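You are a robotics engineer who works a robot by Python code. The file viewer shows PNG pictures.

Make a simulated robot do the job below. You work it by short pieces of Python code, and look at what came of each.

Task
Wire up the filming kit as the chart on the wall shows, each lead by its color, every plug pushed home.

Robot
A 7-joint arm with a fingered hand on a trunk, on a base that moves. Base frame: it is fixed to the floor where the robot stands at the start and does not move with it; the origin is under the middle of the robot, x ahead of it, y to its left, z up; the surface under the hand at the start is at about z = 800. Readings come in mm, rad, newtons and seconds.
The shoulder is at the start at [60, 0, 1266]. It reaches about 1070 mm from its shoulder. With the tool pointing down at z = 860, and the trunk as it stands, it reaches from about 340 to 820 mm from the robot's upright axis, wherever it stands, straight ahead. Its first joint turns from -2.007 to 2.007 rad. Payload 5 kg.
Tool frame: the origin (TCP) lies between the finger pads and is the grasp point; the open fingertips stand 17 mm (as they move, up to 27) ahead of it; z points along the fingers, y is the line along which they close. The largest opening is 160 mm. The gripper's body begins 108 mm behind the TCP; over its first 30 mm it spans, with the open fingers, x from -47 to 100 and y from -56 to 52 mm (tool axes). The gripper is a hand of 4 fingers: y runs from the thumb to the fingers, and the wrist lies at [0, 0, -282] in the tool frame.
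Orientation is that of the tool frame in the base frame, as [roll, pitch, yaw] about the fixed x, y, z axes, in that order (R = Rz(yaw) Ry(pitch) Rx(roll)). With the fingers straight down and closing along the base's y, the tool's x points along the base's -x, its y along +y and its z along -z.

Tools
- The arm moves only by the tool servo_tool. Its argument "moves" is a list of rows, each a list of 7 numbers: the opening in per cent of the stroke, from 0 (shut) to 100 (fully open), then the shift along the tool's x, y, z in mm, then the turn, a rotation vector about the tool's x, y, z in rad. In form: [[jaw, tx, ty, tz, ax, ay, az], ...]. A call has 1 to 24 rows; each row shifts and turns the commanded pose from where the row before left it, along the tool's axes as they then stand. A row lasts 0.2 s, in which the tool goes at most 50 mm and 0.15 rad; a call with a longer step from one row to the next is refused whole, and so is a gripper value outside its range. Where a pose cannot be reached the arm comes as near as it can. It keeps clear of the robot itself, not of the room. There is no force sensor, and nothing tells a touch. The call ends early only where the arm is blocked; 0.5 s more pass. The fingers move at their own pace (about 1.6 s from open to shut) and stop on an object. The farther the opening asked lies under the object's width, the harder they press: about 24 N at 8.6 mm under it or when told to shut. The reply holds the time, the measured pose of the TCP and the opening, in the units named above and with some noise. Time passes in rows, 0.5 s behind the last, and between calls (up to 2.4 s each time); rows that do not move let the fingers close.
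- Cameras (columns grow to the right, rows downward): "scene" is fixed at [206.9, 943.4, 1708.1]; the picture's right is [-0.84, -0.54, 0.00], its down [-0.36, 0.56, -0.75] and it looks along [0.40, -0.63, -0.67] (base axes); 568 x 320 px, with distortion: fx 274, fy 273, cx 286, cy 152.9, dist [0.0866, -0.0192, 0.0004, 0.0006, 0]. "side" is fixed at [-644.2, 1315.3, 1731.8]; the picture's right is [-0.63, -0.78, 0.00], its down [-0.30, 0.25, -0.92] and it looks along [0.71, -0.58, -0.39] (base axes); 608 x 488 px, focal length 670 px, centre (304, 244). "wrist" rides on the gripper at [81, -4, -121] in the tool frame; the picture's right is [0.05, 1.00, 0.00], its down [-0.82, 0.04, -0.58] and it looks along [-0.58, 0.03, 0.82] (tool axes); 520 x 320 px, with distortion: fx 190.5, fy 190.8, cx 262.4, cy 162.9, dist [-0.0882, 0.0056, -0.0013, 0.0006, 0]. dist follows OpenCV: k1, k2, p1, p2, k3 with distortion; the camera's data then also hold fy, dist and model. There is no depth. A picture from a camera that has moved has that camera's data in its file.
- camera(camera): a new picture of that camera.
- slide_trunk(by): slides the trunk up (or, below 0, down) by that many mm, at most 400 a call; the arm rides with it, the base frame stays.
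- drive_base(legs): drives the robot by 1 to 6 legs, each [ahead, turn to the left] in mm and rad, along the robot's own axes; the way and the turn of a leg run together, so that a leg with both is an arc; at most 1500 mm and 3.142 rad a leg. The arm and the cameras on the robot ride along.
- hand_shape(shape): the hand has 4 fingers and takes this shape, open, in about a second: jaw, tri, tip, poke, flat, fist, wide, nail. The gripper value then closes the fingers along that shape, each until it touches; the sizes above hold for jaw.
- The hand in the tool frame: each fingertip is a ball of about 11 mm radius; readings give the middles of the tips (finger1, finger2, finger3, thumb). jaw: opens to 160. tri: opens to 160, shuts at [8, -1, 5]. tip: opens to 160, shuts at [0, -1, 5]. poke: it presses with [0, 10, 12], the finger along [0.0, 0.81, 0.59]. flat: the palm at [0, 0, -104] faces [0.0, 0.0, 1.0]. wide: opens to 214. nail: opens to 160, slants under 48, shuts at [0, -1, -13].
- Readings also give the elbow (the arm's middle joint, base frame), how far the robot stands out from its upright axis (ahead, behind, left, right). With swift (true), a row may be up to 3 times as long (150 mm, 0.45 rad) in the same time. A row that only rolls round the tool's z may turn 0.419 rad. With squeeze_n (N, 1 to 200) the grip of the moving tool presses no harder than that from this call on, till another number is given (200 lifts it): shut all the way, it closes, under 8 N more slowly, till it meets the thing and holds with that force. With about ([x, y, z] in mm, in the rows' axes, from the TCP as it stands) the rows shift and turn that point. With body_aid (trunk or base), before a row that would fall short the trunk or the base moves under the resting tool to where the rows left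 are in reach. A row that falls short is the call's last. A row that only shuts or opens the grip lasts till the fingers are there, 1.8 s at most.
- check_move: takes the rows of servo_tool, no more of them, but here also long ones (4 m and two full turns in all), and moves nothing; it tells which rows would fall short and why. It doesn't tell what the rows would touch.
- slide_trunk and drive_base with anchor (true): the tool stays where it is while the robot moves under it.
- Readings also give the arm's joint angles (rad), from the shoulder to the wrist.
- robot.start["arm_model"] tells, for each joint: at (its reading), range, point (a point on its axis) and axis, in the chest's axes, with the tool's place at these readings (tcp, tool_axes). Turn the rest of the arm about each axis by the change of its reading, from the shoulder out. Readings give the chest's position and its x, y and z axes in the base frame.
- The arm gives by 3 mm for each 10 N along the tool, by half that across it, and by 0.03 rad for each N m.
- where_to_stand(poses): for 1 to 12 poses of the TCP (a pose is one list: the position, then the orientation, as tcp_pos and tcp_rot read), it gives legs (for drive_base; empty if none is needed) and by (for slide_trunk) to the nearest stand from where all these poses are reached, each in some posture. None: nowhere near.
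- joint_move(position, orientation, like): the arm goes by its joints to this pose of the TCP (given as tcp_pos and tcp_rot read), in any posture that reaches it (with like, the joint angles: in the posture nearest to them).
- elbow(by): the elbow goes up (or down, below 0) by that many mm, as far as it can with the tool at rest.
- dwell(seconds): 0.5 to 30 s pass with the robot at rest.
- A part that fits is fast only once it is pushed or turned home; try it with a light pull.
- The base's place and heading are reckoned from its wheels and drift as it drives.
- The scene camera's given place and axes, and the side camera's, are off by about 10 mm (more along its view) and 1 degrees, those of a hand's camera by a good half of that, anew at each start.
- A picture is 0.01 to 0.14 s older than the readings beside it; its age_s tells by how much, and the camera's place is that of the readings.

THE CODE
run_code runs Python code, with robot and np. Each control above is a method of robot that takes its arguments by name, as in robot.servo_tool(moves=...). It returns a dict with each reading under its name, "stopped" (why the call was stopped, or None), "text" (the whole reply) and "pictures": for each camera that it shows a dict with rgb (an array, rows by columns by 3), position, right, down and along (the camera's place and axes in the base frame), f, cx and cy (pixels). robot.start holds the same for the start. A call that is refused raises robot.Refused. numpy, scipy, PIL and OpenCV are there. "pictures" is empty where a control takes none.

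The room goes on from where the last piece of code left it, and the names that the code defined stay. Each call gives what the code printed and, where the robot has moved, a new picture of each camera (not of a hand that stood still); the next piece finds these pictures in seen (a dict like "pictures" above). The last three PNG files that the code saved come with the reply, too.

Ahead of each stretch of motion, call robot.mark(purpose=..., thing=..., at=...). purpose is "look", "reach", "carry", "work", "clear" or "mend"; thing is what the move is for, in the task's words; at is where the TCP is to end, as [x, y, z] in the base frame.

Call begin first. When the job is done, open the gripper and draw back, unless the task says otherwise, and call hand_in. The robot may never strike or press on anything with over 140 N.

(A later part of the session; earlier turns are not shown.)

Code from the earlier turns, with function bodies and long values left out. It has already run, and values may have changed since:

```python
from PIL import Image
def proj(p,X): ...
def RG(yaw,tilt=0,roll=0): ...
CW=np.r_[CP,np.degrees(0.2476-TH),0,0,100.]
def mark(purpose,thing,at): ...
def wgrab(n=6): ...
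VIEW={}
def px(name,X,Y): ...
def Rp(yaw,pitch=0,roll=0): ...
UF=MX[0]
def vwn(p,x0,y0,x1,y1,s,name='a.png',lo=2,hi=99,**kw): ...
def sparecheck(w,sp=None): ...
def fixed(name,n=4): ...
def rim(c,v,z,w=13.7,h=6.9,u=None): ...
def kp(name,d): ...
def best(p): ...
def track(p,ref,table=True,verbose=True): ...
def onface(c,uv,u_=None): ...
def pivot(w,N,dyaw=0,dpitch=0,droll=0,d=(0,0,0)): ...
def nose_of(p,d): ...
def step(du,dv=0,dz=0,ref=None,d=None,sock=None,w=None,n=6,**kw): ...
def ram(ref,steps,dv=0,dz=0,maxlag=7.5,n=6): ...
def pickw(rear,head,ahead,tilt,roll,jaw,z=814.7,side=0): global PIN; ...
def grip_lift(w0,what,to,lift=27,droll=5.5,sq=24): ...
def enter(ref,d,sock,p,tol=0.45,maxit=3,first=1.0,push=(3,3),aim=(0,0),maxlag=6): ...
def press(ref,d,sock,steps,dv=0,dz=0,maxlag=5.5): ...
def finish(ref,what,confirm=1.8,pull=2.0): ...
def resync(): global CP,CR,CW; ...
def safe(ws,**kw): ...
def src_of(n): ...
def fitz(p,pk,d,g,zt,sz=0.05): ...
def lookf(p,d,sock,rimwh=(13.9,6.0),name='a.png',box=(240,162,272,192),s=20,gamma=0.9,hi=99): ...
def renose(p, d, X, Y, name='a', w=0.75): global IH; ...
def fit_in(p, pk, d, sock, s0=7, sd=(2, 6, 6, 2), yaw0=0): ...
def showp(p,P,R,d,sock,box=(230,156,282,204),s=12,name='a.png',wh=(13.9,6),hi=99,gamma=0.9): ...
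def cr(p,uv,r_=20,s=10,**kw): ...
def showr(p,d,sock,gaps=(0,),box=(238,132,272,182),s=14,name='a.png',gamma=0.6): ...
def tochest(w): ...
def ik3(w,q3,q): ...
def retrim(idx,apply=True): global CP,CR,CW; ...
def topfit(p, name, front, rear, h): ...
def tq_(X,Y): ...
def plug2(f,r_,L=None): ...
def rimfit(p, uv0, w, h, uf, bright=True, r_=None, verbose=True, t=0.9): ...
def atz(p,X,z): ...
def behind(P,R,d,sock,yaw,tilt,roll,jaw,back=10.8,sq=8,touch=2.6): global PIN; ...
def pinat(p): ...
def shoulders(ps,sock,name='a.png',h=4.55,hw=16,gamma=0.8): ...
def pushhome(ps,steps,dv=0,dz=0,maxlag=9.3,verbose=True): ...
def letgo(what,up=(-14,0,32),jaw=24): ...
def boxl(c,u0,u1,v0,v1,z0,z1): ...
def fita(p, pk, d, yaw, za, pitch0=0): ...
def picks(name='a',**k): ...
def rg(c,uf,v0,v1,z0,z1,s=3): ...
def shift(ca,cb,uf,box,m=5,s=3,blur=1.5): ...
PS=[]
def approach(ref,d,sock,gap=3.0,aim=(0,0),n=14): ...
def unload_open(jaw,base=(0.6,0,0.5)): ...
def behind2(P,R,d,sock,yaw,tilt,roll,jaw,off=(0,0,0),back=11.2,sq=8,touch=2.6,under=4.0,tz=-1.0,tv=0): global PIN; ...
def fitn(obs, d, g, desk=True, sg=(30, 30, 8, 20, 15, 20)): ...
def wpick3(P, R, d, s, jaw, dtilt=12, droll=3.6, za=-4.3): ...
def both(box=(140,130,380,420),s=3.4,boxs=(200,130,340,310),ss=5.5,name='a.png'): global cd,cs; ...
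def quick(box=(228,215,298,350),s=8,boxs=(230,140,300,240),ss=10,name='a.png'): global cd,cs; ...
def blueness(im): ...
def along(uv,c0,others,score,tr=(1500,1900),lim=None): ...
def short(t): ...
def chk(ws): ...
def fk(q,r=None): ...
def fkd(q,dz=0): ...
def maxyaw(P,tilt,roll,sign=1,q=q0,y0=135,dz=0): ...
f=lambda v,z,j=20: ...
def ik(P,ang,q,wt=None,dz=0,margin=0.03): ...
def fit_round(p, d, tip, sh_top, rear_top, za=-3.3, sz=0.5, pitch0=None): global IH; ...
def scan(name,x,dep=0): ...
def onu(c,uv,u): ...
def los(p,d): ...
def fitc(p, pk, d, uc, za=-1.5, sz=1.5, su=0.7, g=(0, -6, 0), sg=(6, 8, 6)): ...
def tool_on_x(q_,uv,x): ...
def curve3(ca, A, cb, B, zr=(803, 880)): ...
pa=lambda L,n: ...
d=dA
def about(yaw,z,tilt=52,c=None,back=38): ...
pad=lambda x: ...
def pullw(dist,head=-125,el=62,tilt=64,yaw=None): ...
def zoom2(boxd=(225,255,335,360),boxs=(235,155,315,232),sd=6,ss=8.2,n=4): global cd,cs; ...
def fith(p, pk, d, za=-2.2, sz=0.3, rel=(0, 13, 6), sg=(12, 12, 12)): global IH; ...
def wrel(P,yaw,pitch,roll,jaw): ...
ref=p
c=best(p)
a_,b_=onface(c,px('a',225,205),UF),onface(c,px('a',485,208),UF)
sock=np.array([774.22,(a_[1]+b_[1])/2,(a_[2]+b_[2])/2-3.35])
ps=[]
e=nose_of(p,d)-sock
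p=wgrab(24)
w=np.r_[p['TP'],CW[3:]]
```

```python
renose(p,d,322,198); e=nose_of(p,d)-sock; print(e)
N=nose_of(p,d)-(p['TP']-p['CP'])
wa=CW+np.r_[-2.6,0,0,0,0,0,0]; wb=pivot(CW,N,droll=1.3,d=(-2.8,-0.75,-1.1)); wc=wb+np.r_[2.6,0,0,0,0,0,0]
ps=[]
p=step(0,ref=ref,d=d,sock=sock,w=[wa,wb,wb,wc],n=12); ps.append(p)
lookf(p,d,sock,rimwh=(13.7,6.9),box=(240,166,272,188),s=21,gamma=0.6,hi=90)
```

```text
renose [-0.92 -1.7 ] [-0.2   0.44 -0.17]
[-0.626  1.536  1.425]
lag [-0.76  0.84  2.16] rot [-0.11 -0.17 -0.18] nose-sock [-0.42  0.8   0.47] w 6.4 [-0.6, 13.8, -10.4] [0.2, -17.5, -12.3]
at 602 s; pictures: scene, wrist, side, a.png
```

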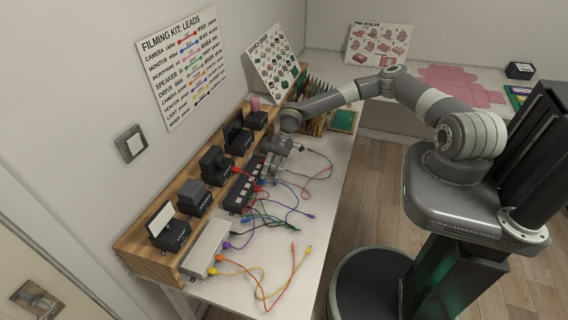

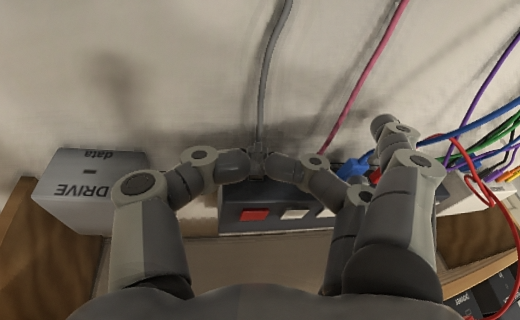

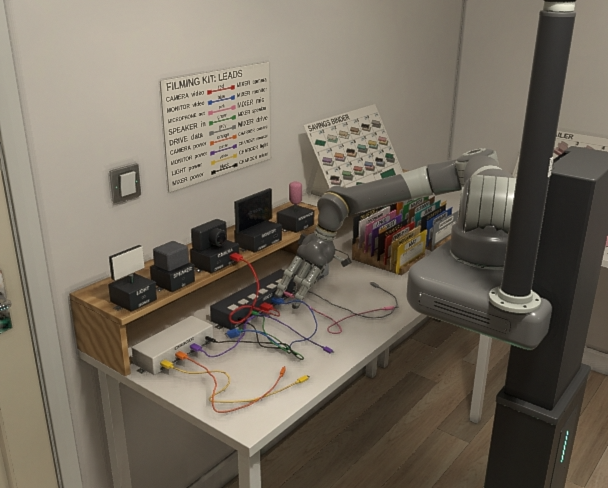

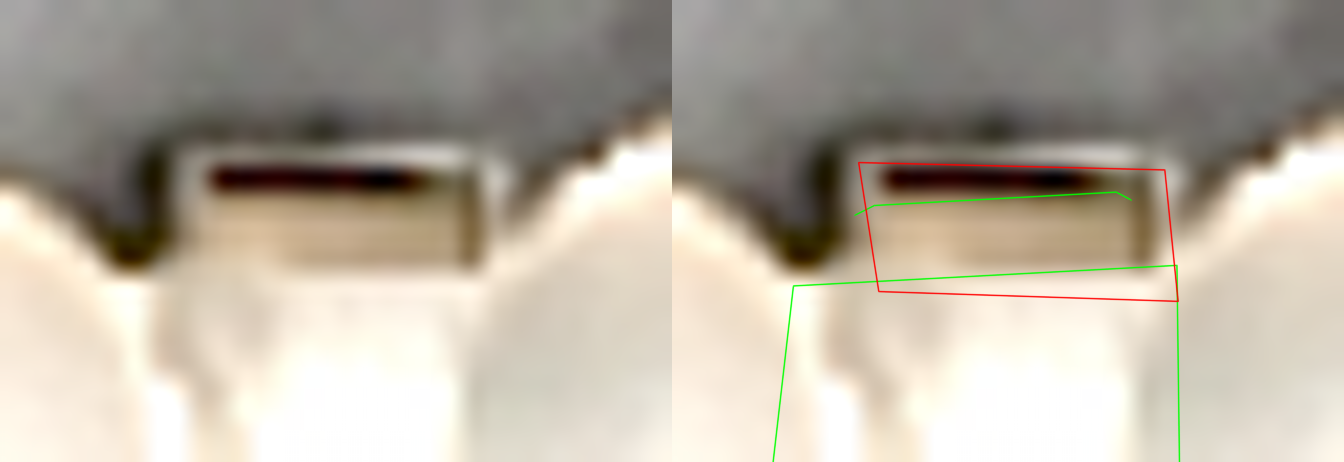

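```python
p=step(2.5,-0.2,-0.7,ref,d,sock,n=12); ps.append(p)
lookf(p,d,sock,rimwh=(13.7,6.9),box=(240,166,272,188),s=21,gamma=0.6,hi=90)
Image.fromarray(np.hstack([vwn(q_,238,140,278,192,14,None,gamma=0.7) for q_ in ps])).save('b.png')
```

```text
lag [-2.92  0.99  2.28] rot [-0.1  -0.05 -0.22] nose-sock [-0.07  0.72 -0.16] w 6.5 [-0.6, 13.8, -10.4] [0.2, -17.5, -12.3]
at 603 s; pictures: scene, wrist, side, a.png, b.png
```

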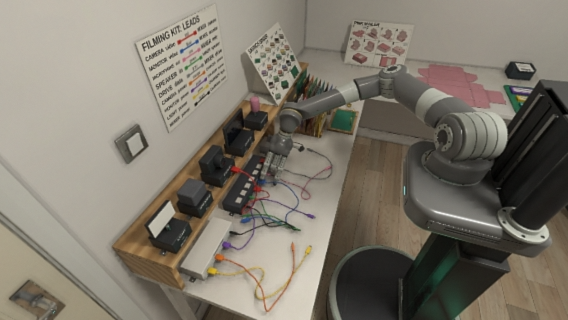

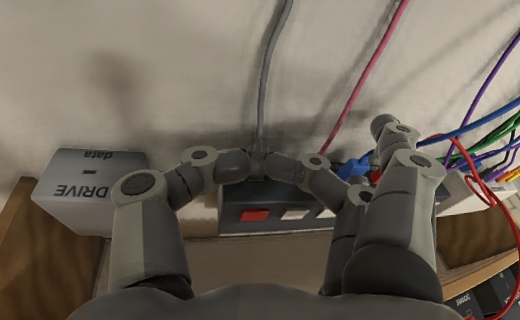

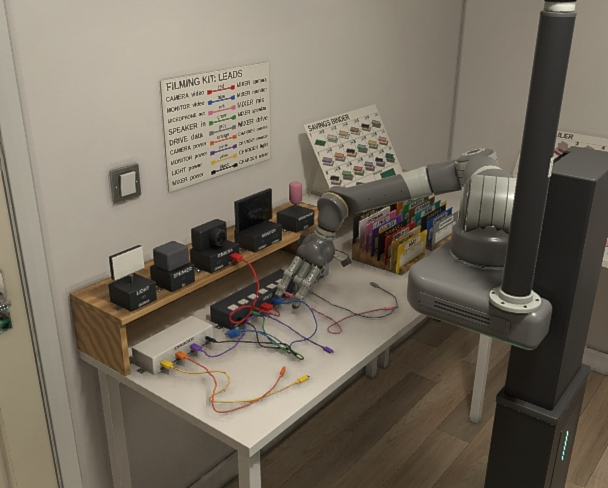

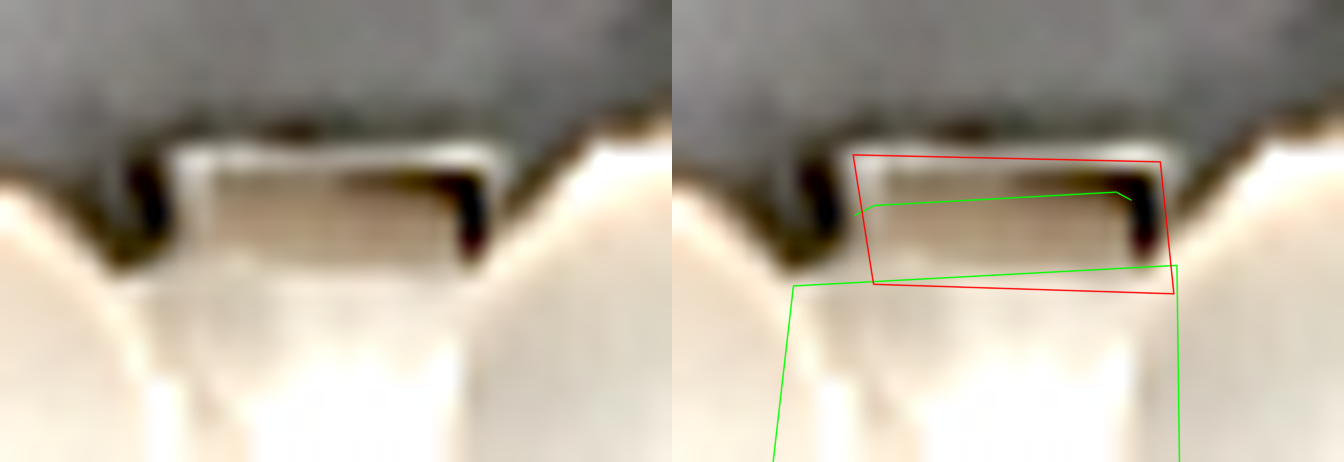

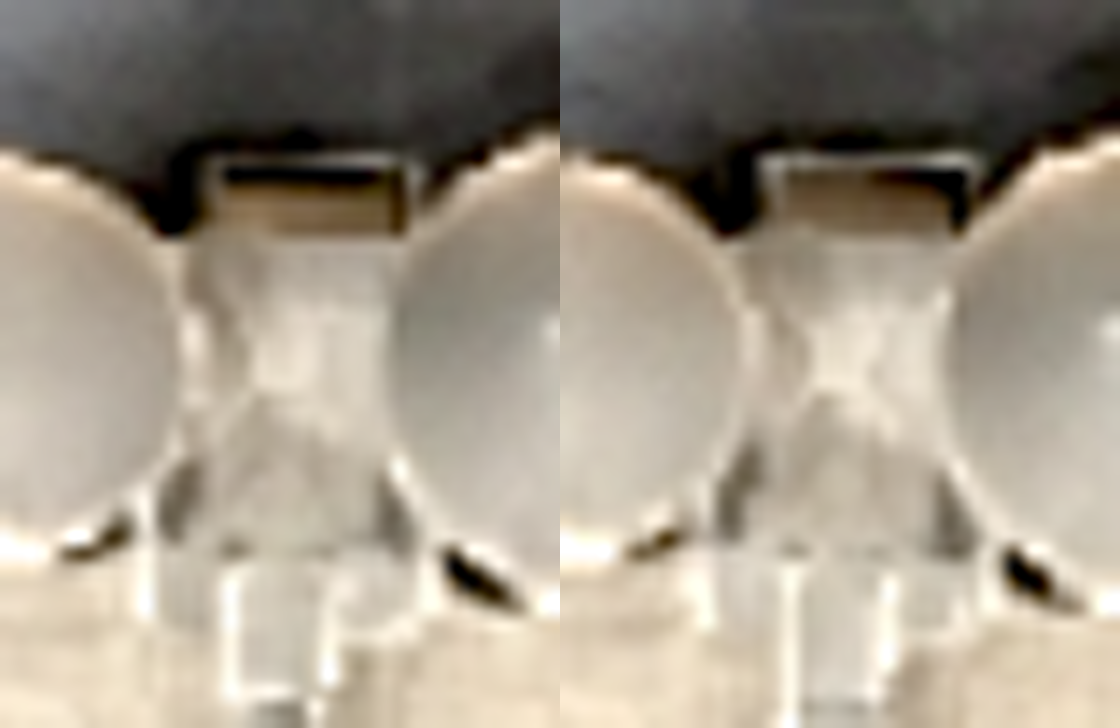

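```python
wa=CW+np.r_[-4.0,0,0,0,0,0,0]; wb=wa+np.r_[-0.3,-1.0,0,0,0,0,0]; wc=wb+np.r_[3.2,0,0,0,0,0,0]
p=step(0,ref=ref,d=d,sock=sock,w=[wa,wb,wb,wc],n=12); ps.append(p)
lookf(p,d,sock,rimwh=(13.7,6.9),box=(240,166,272,188),s=21,gamma=0.6,hi=90)
```

```text
lag [-1.85  1.75  2.19] rot [-0.1  -0.07 -0.14] nose-sock [-0.1   0.52 -0.24] w 6.5 [-0.6, 13.8, -10.4] [0.2, -17.5, -12.3]
at 604 s; pictures: scene, wrist, side, a.png
```

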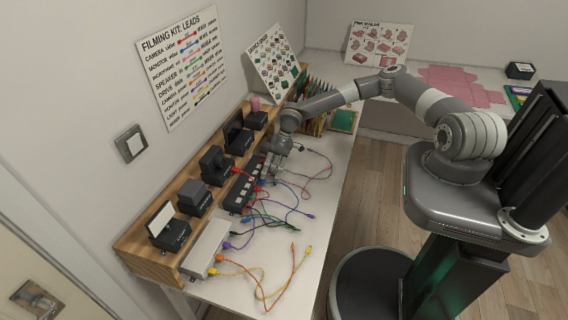

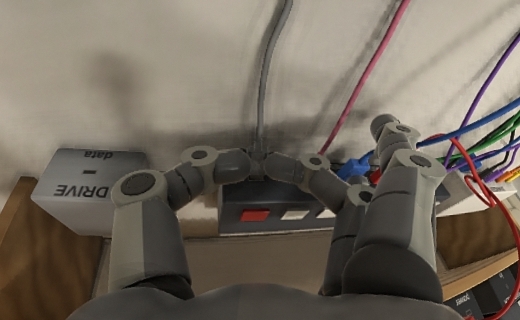

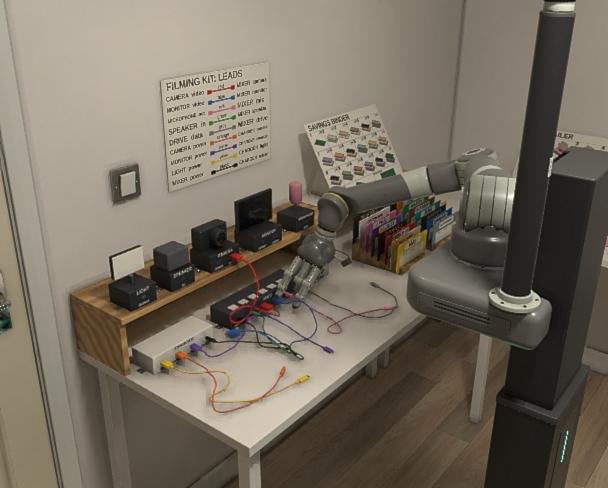

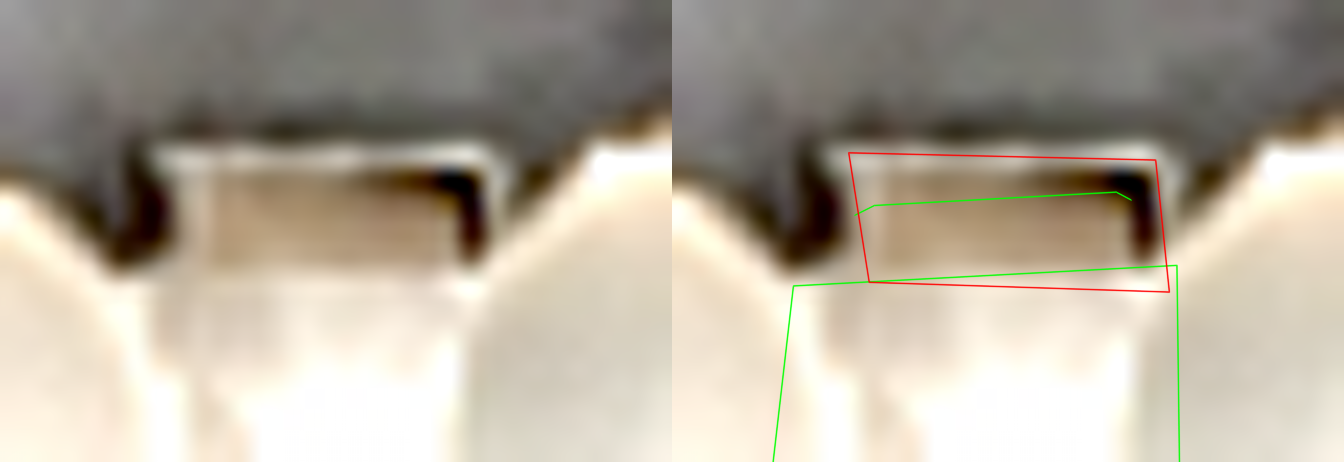

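```python
def aboutpin(w,dyaw=0,dtilt=0,droll=0,d=(0,0,0),pin=(0,-2.7,-1.2)):
    pin=np.array(pin,float); N=w[:3]+RG(*w[3:6])@pin; a=w[3:6]+[dyaw,dtilt,droll]
    return np.r_[N+d-RG(*a)@pin,a,w[6]]
w1=aboutpin(CW,0,4,-1.3,(0,0.2,0)); w2=aboutpin(CW,0,8,-2.8,(0.3,0.4,0)); w3=w2+np.r_[1.5,0,0,0,0,0,0]
print(sparecheck(CW),sparecheck(w3))
p=step(0,ref=ref,d=d,sock=sock,w=[w1,w2,w3],n=12); ps.append(p)
print(p['TP']+p['TR']@[0,-2.7,-1.2], ps[-2]['TP']+ps[-2]['TR']@[0,-2.7,-1.2])
c=best(p)
Image.fromarray(np.hstack([vwn(p,238,146,278,198,14,None,gamma=0.7),vwn(p,238,146,278,198,14,'a.png',gamma=0.7,lines=[(rim(c,sock[1],sock[2],13.7,6.9,u=sock[0]),(255,0,0))])])).save('a.png')
shoulders([ps[0],ps[-2],p],sock,'b.png',h=3.85)
```

```text
[array([760.8, 151.2, 839.4]), array([703.6, 142.3, 824.6])] [array([762. , 151.7, 838.9]), array([707.4, 143.4, 816.1])]
lag [-3.58  1.38  0.05] rot [ 0.17  0.4  -0.09] nose-sock [-0.24  0.11  1.23] w 6.1 [-0.6, 13.8, -10.4] [0.2, -17.5, -12.3]
[746.879  52.222 822.093] [746.798  52.191 824.253]
at 605 s; pictures: scene, wrist, side, a.png, b.png
```

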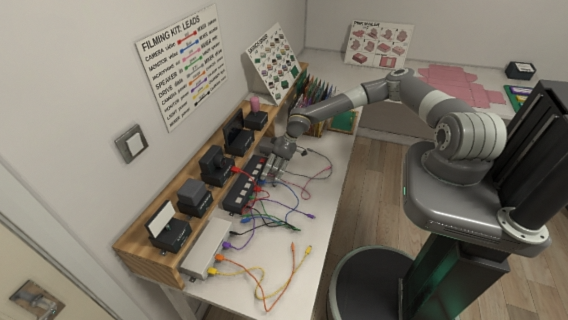

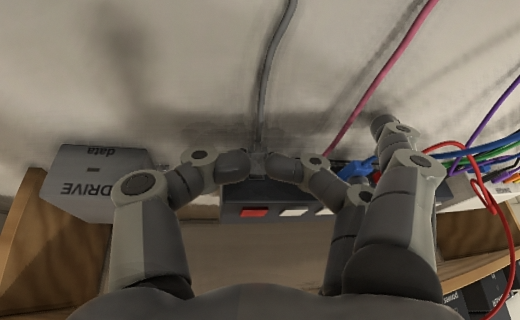

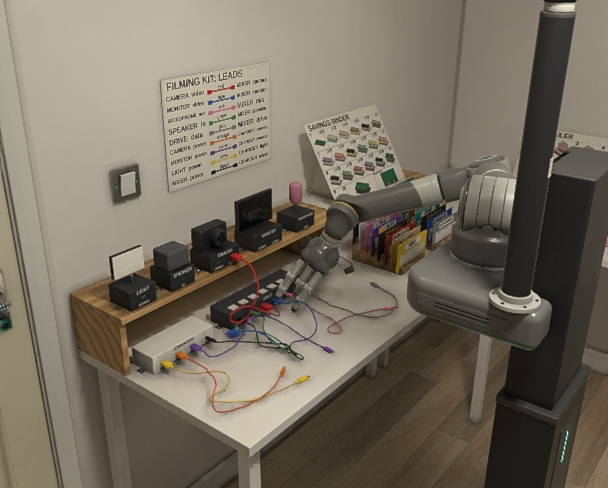

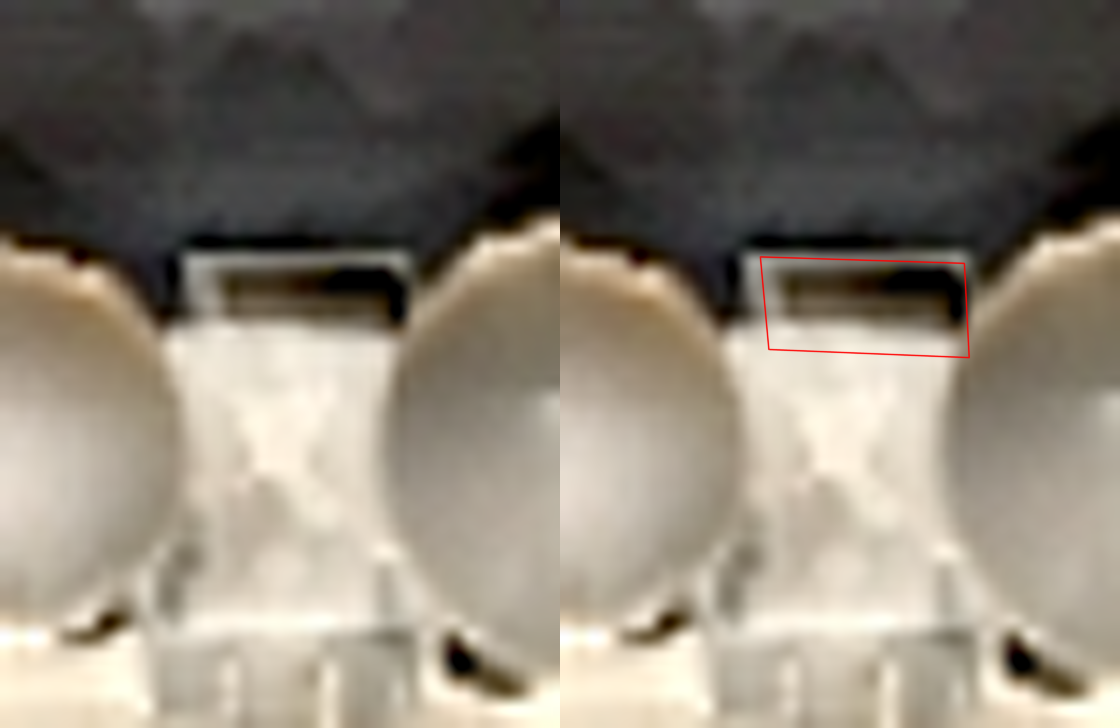

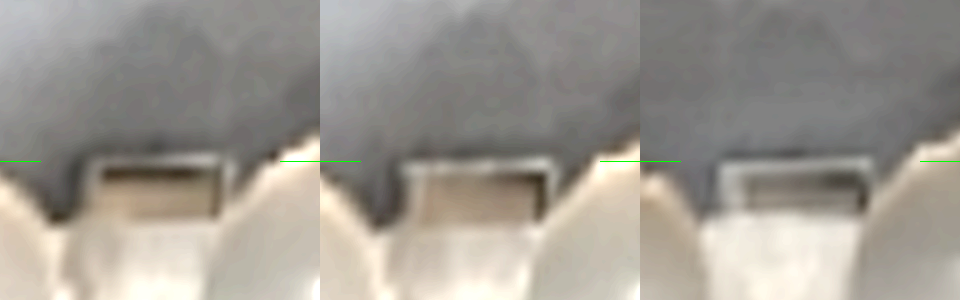

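```python
p=wgrab(24); track(p,ref); c=best(p)
t=p['tips']; X=p['TP']+p['TR']@t[2]; print(X)
ang=np.linspace(0,2*np.pi,40)
vd=(X-c['position']); vd/=np.linalg.norm(vd); e1=np.cross(vd,[0,0,1]); e1/=np.linalg.norm(e1); e2=np.cross(vd,e1)
circ_=proj(c,X+11*(np.outer(np.cos(ang),e1)+np.outer(np.sin(ang),e2)))
vwn(p,325,150,395,205,16,'b.png',gamma=0.6,lines=[(circ_,(0,255,0))])
cd=fixed('side',8); cs=fixed('scene',8)
vwn(cd,255,255,325,320,14,'c.png',flip=False,gamma=0.6)
vwn(p,244,164,274,186,36,'a.png',gamma=0.6,hi=92);
```

```text
track [-3.57  1.38  0.05] [ 0.17  0.4  -0.09] sd [0.24 0.23 0.15] n 21 0 res 0.09
[758.684 153.03  839.184]
at 605 s; pictures: b.png, c.png, a.png
```

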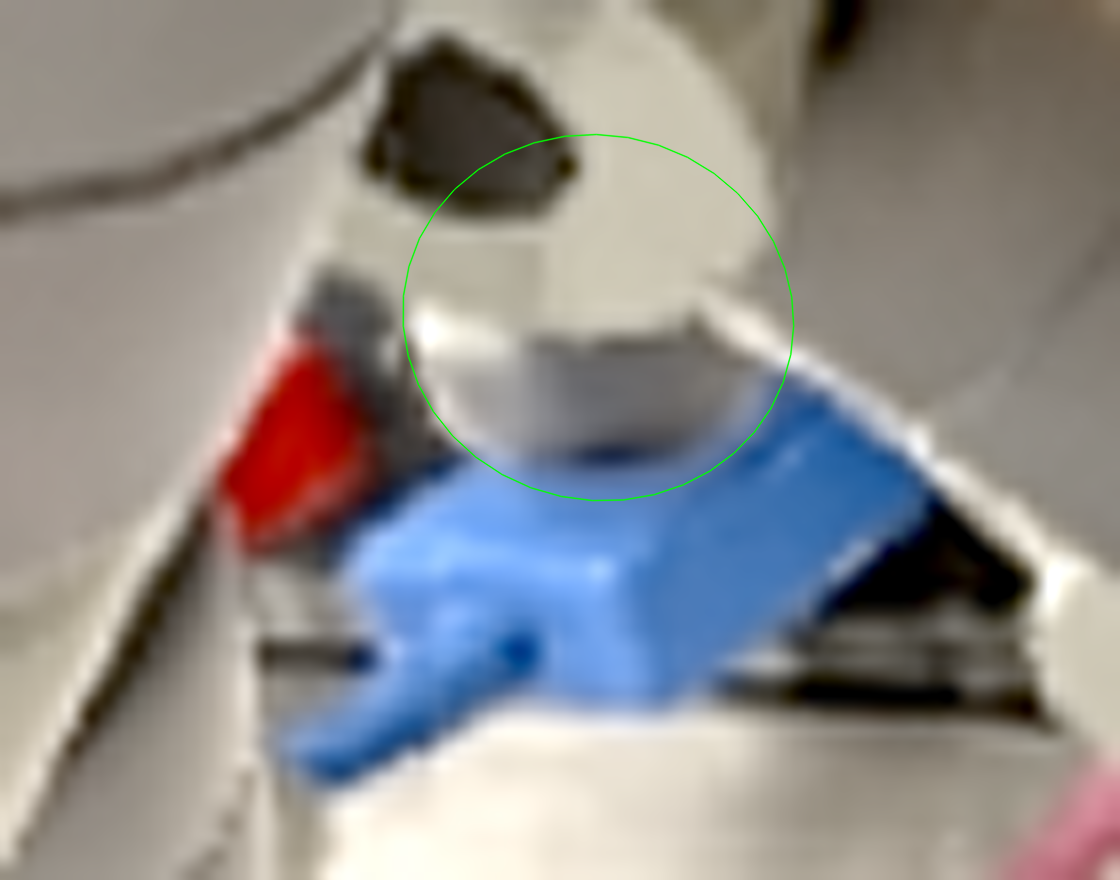

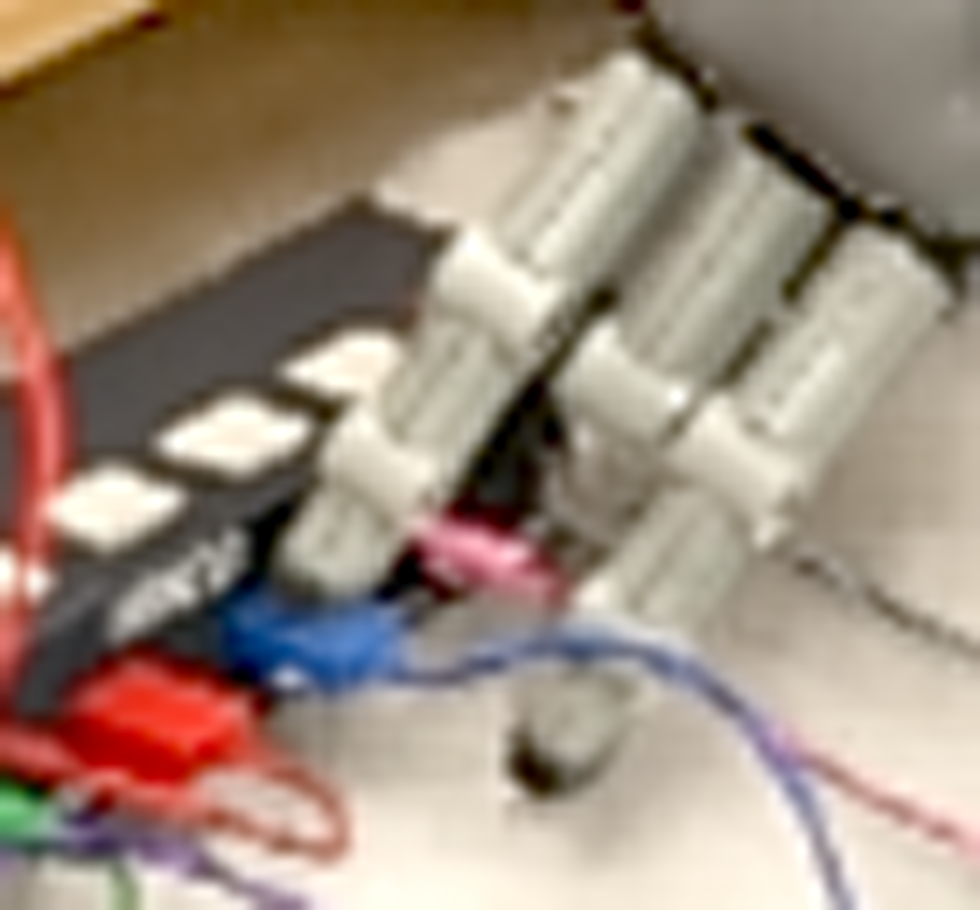

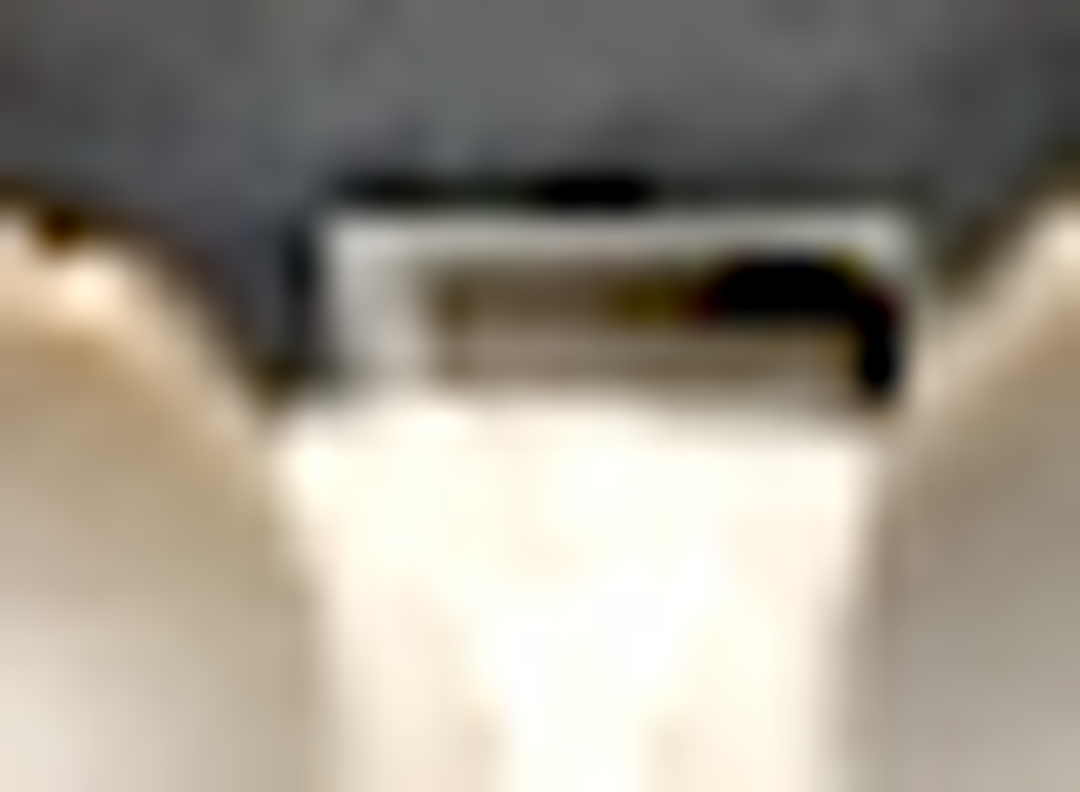

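```python
wa=CW+np.r_[-1.0,0,2.6,0,0,0,0]; wb=wa+np.r_[-3,0,0,0,0,0,0]; wc=wb+np.r_[-3.5,0,0,0,0,0,0]
p=step(0,ref=ref,d=d,sock=sock,w=[wa,wa,wb,wc],n=24); ps.append(p)
print(p['TP']+p['TR']@[0,-2.7,-1.2],sparecheck(np.r_[p['TP'],CW[3:]]))
vwn(p,244,164,274,186,36,'a.png',gamma=0.6,hi=92)
vwn(p,236,136,280,190,16,'b.png',gamma=0.7);
```

```text
lag [ 1.41 -0.06  1.13] rot [ 0.02  0.09 -0.1 ] nose-sock [-2.77 -1.33  5.06] w 5.8 [-0.6, 13.8, -10.4] [0.2, -17.5, -12.3]
[744.363  50.78  825.782] [array([755.9, 151.7, 842.7]), array([701.3, 143.4, 819.9])]
at 606 s; pictures: scene, wrist, side, a.png, b.png
```

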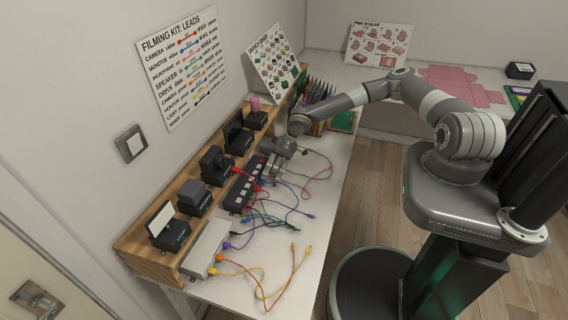

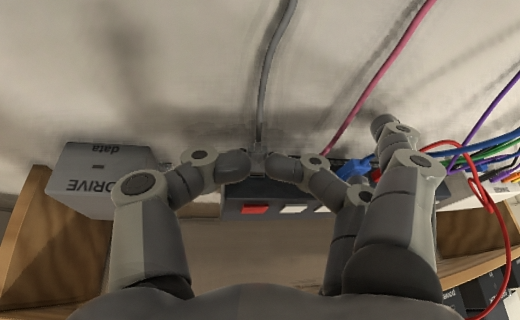

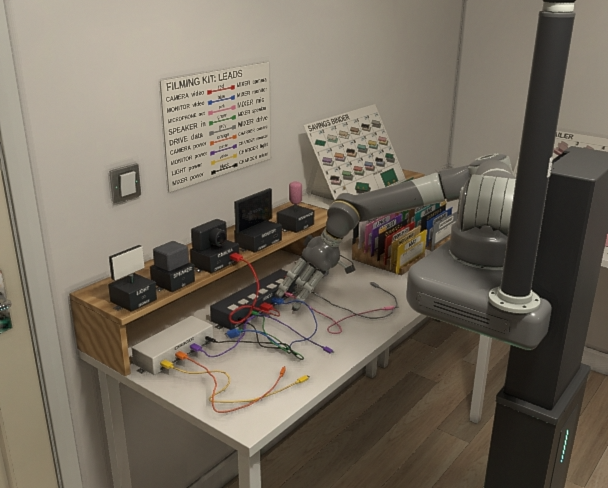

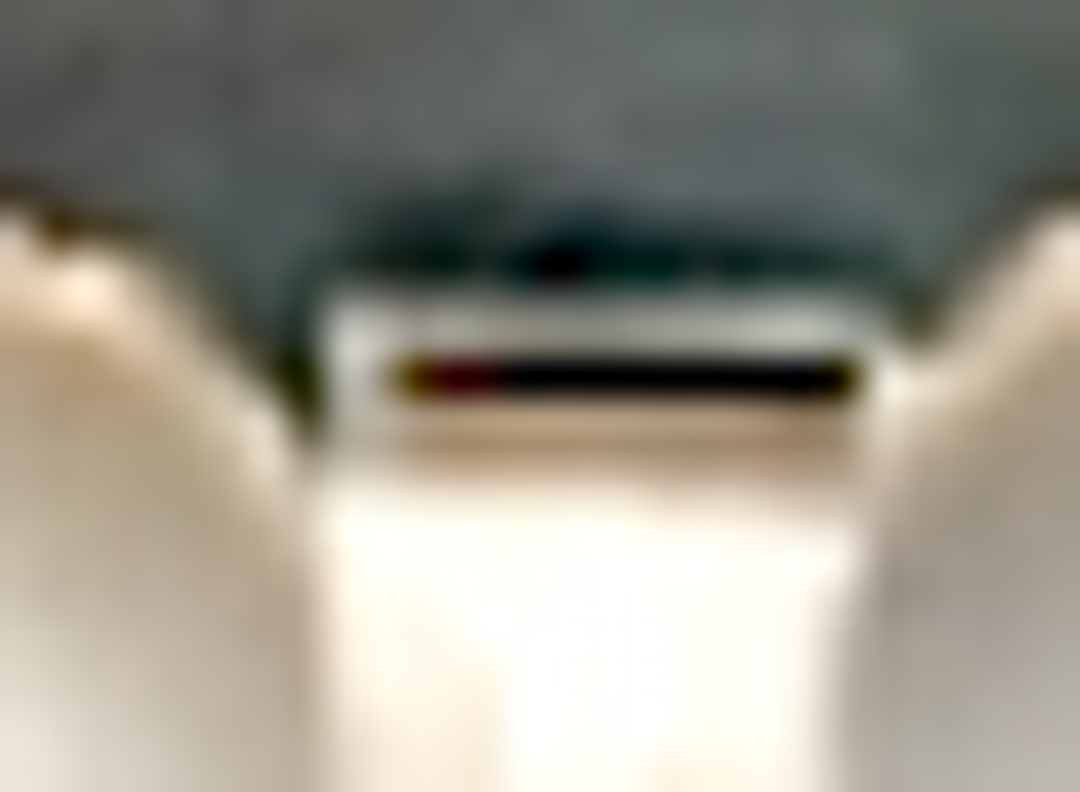

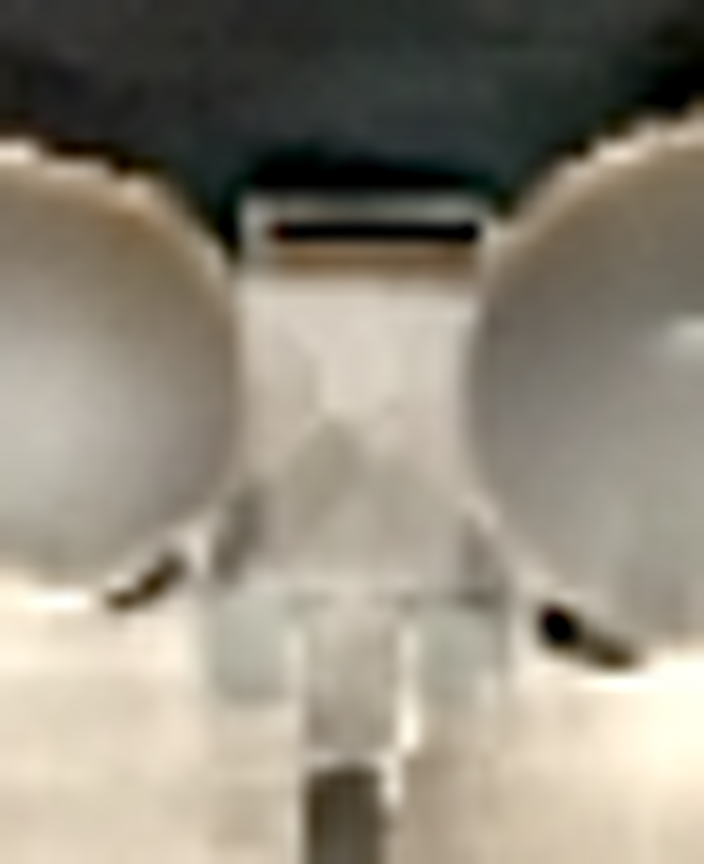

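```python
from scipy.ndimage import map_coordinates, gaussian_filter1d
def edgepts(p,name,Xs,Y0,Y1,sign,ridge=False):
    # sub-pixel place of a near-level edge in a saved view; sign=+1: brighter further down in the view
    g=p['img'].mean(2); out=[]
    for X in Xs:
        Ys=np.linspace(Y0,Y1,81); uv=np.array([px(name,X,Y) for Y in Ys]); s=map_coordinates(g,[uv[:,1],uv[:,0]],order=3)
        dd=s*sign if ridge else np.gradient(s)*sign; w=np.clip(dd-0.5*(dd.max()+(dd.min() if ridge else 0)),0,None); out.append((w@uv)/w.sum())
    return np.array(out)
def slope(E): k=np.polyfit(E[:,0],E[:,1],1); return round(k[0],3),round(np.polyval(k,E[:,0].mean()),2),round(np.std(E[:,1]-np.polyval(k,E[:,0])),2)
Es=edgepts(p,'a',np.arange(420,840,36),440,560,1); En=edgepts(p,'a',np.arange(450,840,36),370,440,1); Er=edgepts(p,'a',np.arange(400,860,36),270,370,1,True)
print('shoulder',slope(Es),'nose',slope(En),'rim',slope(Er))
c=best(p); print('rim model',slope(proj(c,np.array([[774.2,sock[1]+v_,sock[2]+3.35] for v_ in (-6,0,6)]))))
for yw in (5,9):
  for ro in (0,3,6):
    R=Rp(yw,0,ro); P=sock-[2.5,0,0]-R[:,0]*9
    print(yw,ro,[slope(proj(c,np.array([P+R@kp(k+s_+'t',d) for s_ in 'lcr'])))[:2] for k in 'nfr'])
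for q_ in PS[-9:]:
    VIEW['z']=VIEW['a']; 
    print(q_['CW'][3:6].round(1),slope(edgepts(q_,'a',np.arange(420,840,36),350 if q_ is not p else 440,560,1)))
```

```text
shoulder (np.float64(0.058), np.float64(171.87), np.float64(0.13)) nose (np.float64(0.007), np.float64(174.39), np.float64(0.02)) rim (np.float64(-0.008), np.float64(176.38), np.float64(0.06))
rim model (np.float64(0.037), np.float64(176.34), np.float64(0.0))
5 0 [(np.float64(0.0), np.float64(173.44)), (np.float64(0.002), np.float64(171.13)), (np.float64(0.016), np.float64(155.27))]
5 3 [(np.float64(0.048), np.float64(173.44)), (np.float64(0.049), np.float64(171.12)), (np.float64(0.061), np.float64(155.25))]
5 6 [(np.float64(0.095), np.float64(173.43)), (np.float64(0.096), np.float64(171.11)), (np.float64(0.106), np.float64(155.23))]
9 0 [(np.float64(-0.031), np.float64(173.44)), (np.float64(-0.03), np.float64(171.14)), (np.float64(-0.022), np.float64(155.28))]
9 3 [(np.float64(0.015), np.float64(173.44)), (np.float64(0.016), np.float64(171.14)), (np.float64(0.023), np.float64(155.27))]
9 6 [(np.float64(0.062), np.float64(173.44)), (np.float64(0.063), np.float64(171.13)), (np.float64(0.067), np.float64(155.26))]
[10.7 16.1  7.7] (np.float64(0.002), np.float64(174.4), np.float64(0.06))
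[10.7 16.1  7.7] (np.float64(0.001), np.float64(174.45), np.float64(0.04))
[10.7 16.1  7.7] (np.float64(-0.002), np.float64(174.47), np.float64(0.03))
[10.7 16.1  7.7] (np.float64(-0.001), np.float64(174.48), np.float64(0.03))
[10.8 16.3  9. ] (np.float64(-0.053), np.float64(174.24), np.float64(0.76))
[10.8 16.3  9. ] (np.float64(0.128), np.float64(174.63), np.float64(0.36))
[10.8 16.3  9. ] (np.float64(-0.015), np.float64(174.49), np.float64(0.08))
[10.8 24.3  6.2] (np.float64(0.084), np.float64(174.19), np.float64(0.13))
[10.8 24.3  6.2] (np.float64(0.058), np.float64(171.87), np.float64(0.13))
at 606 s; pictures: none, as the robot has not moved
```

```python
PN=np.array([0,-2.7,-1.2])
pinof=lambda p: (p['TP']+p['TR']@PN).round(2)
w1=aboutpin(CW,-0.5,0,-2.4,(0.8,0.55,-0.9)); w2=w1+np.r_[2.4,0.2,0,0,0,0,0]
ps=[p]
p=step(0,ref=ref,d=d,sock=sock,w=[w1,w1,w2],n=16); ps.append(p); print(pinof(p))
if (p['TP']-p['CP'])[0]>-0.6:
    p=step(2.5,0.2,0,ref=ref,d=d,sock=sock,n=16); ps.append(p); print(pinof(p))
Image.fromarray(np.hstack([vwn(q_,244,160,274,186,15,None,gamma=0.6,hi=92) for q_ in ps])).save('a.png')
```

```text
lag [ 0.46 -0.17  1.64] rot [ 0.06 -0.01 -0.04] nose-sock [-0.52 -0.72  4.7 ] w 5.8 [-0.6, 13.8, -10.4] [0.2, -17.5, -12.3]
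[746.62  51.42 825.39]
lag [-1.23 -0.26  1.64] rot [ 0.11  0.12 -0.06] nose-sock [ 0.3  -0.62  4.64] w 5.8 [-0.6, 13.8, -10.4] [0.2, -17.5, -12.3]
[747.42  51.53 825.38]
at 607 s; pictures: scene, wrist, side, a.png
```

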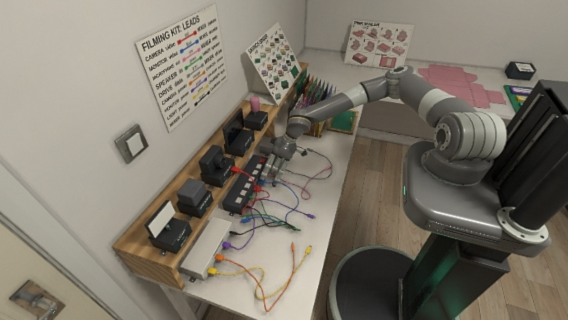

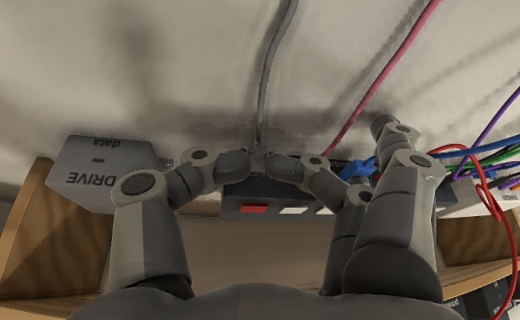

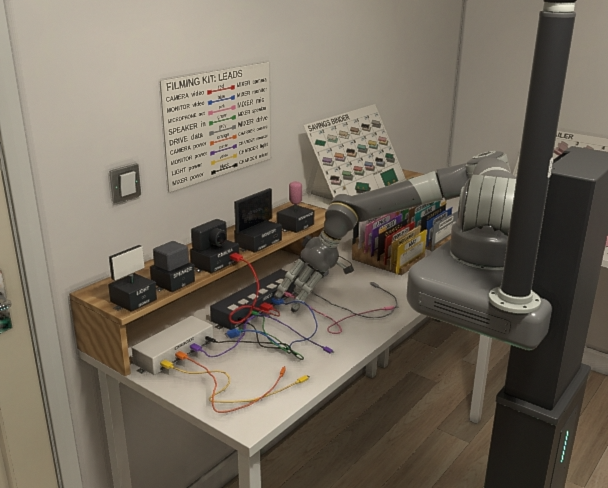

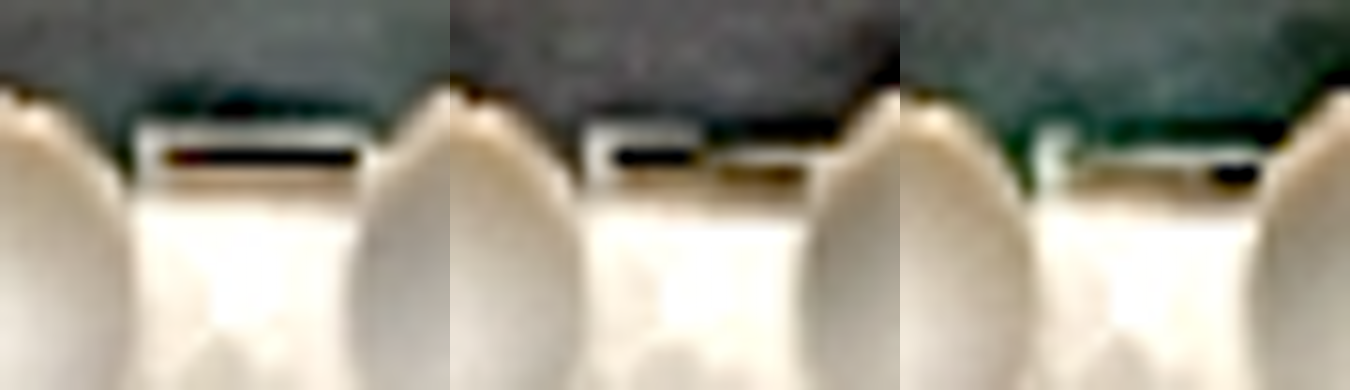

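```python
p=step(2.0,0.0,-0.5,ref=ref,d=d,sock=sock,n=16); ps.append(p); print(pinof(p))
Image.fromarray(np.hstack([vwn(q_,240,142,278,186,17,None,gamma=0.6,hi=92) for q_ in ps[-2:]])).save('a.png')
shoulders(ps,sock,'b.png',h=3.85)
```

```text
lag [-3.24 -0.11  1.97] rot [-0.01  0.16 -0.06] nose-sock [ 0.29 -0.46  4.44] w 5.8 [-0.6, 13.8, -10.4] [0.2, -17.5, -12.3]
[747.41  51.68 825.22]
at 608 s; pictures: scene, wrist, side, a.png, b.png
```

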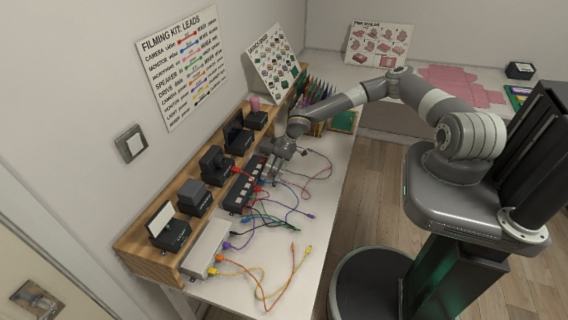

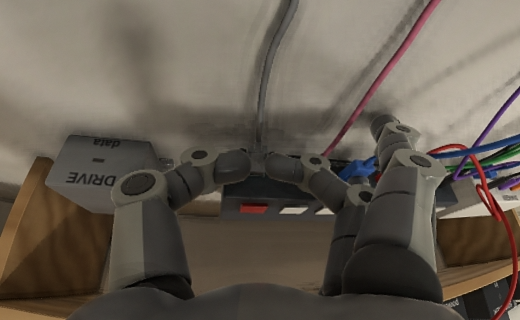

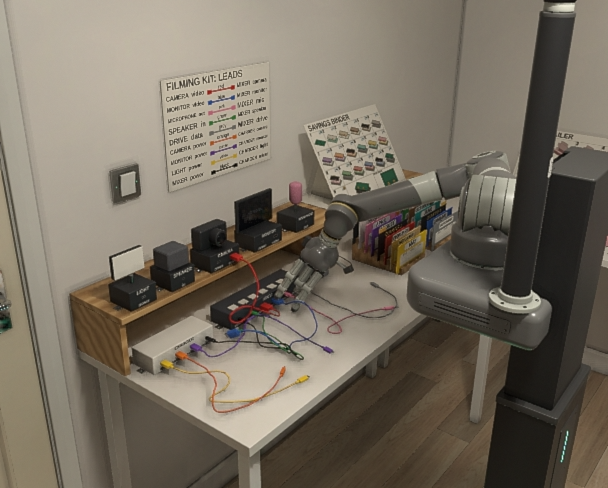

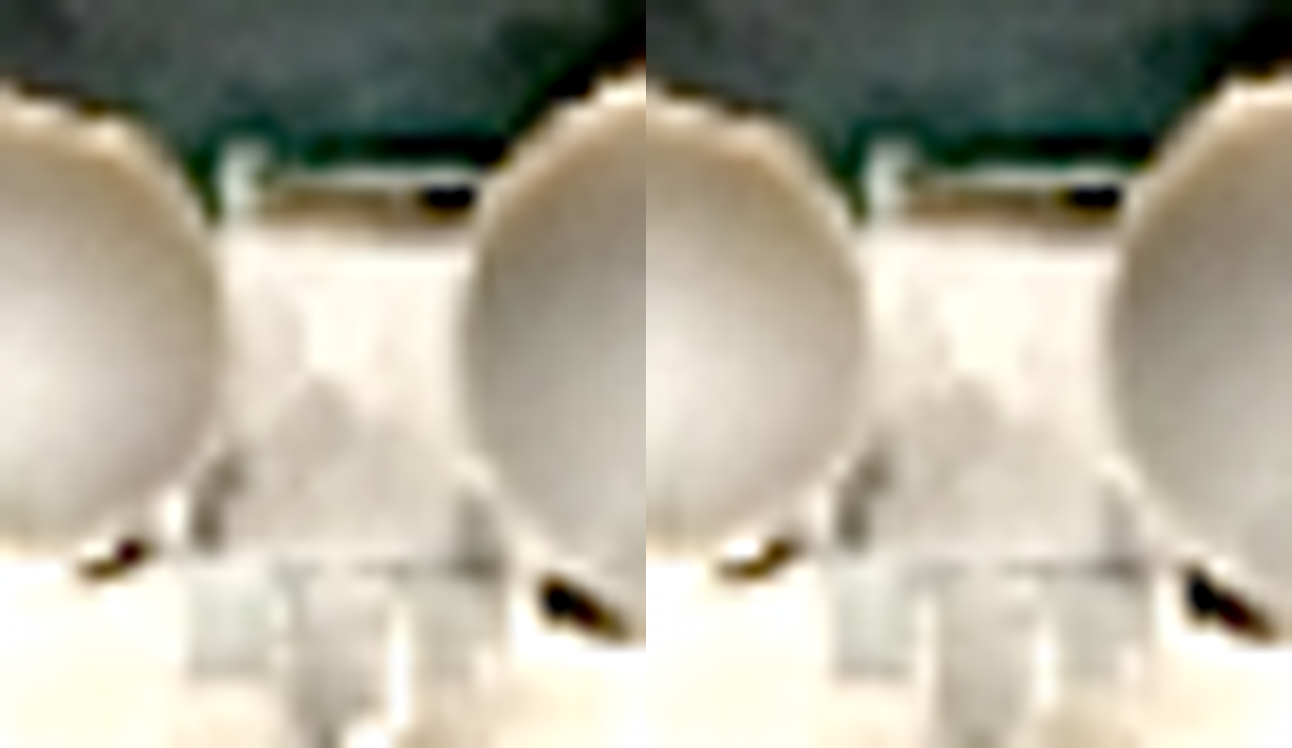

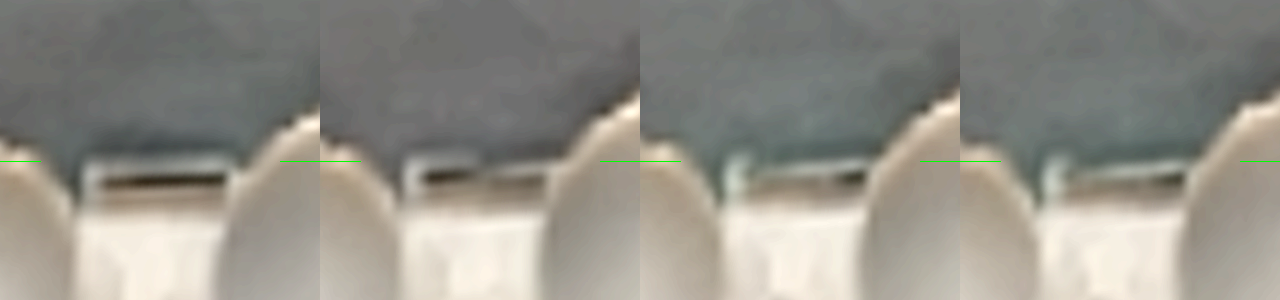

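```python
N=np.array([774.2,sock[1],sock[2]])-(p['TP']-p['CP'])
wa=CW+np.r_[-3.7,0,0,0,0,0,0]
wb=pivot(CW,N,dyaw=-1.0,d=(-3.7,-1.3,0)); wc=wb+np.r_[2.6,0,0,0,0,0,0]
print(sparecheck(wc))
p=step(0,ref=ref,d=d,sock=sock,w=[wa,wb,wb,wc],n=16); ps.append(p); print(pinof(p),sparecheck(np.r_[p['TP'],CW[3:]]))
Image.fromarray(np.hstack([vwn(q_,240,142,278,186,17,None,gamma=0.6,hi=92) for q_ in ps[-2:]])).save('a.png')
```

```text
[array([762.6, 151.2, 837.6]), array([708.9, 144.3, 813.2])]
lag [-2.03  1.06  1.93] rot [ 0.28 -0.01  0.07] nose-sock [ 0.37 -0.56  4.49] w 6.1 [-0.6, 13.8, -10.4] [0.2, -17.5, -12.3]
[747.43  52.02 825.17] [array([760.6, 152.2, 839.5]), array([706.9, 145.4, 815.1])]
at 609 s; pictures: scene, wrist, side, a.png
```

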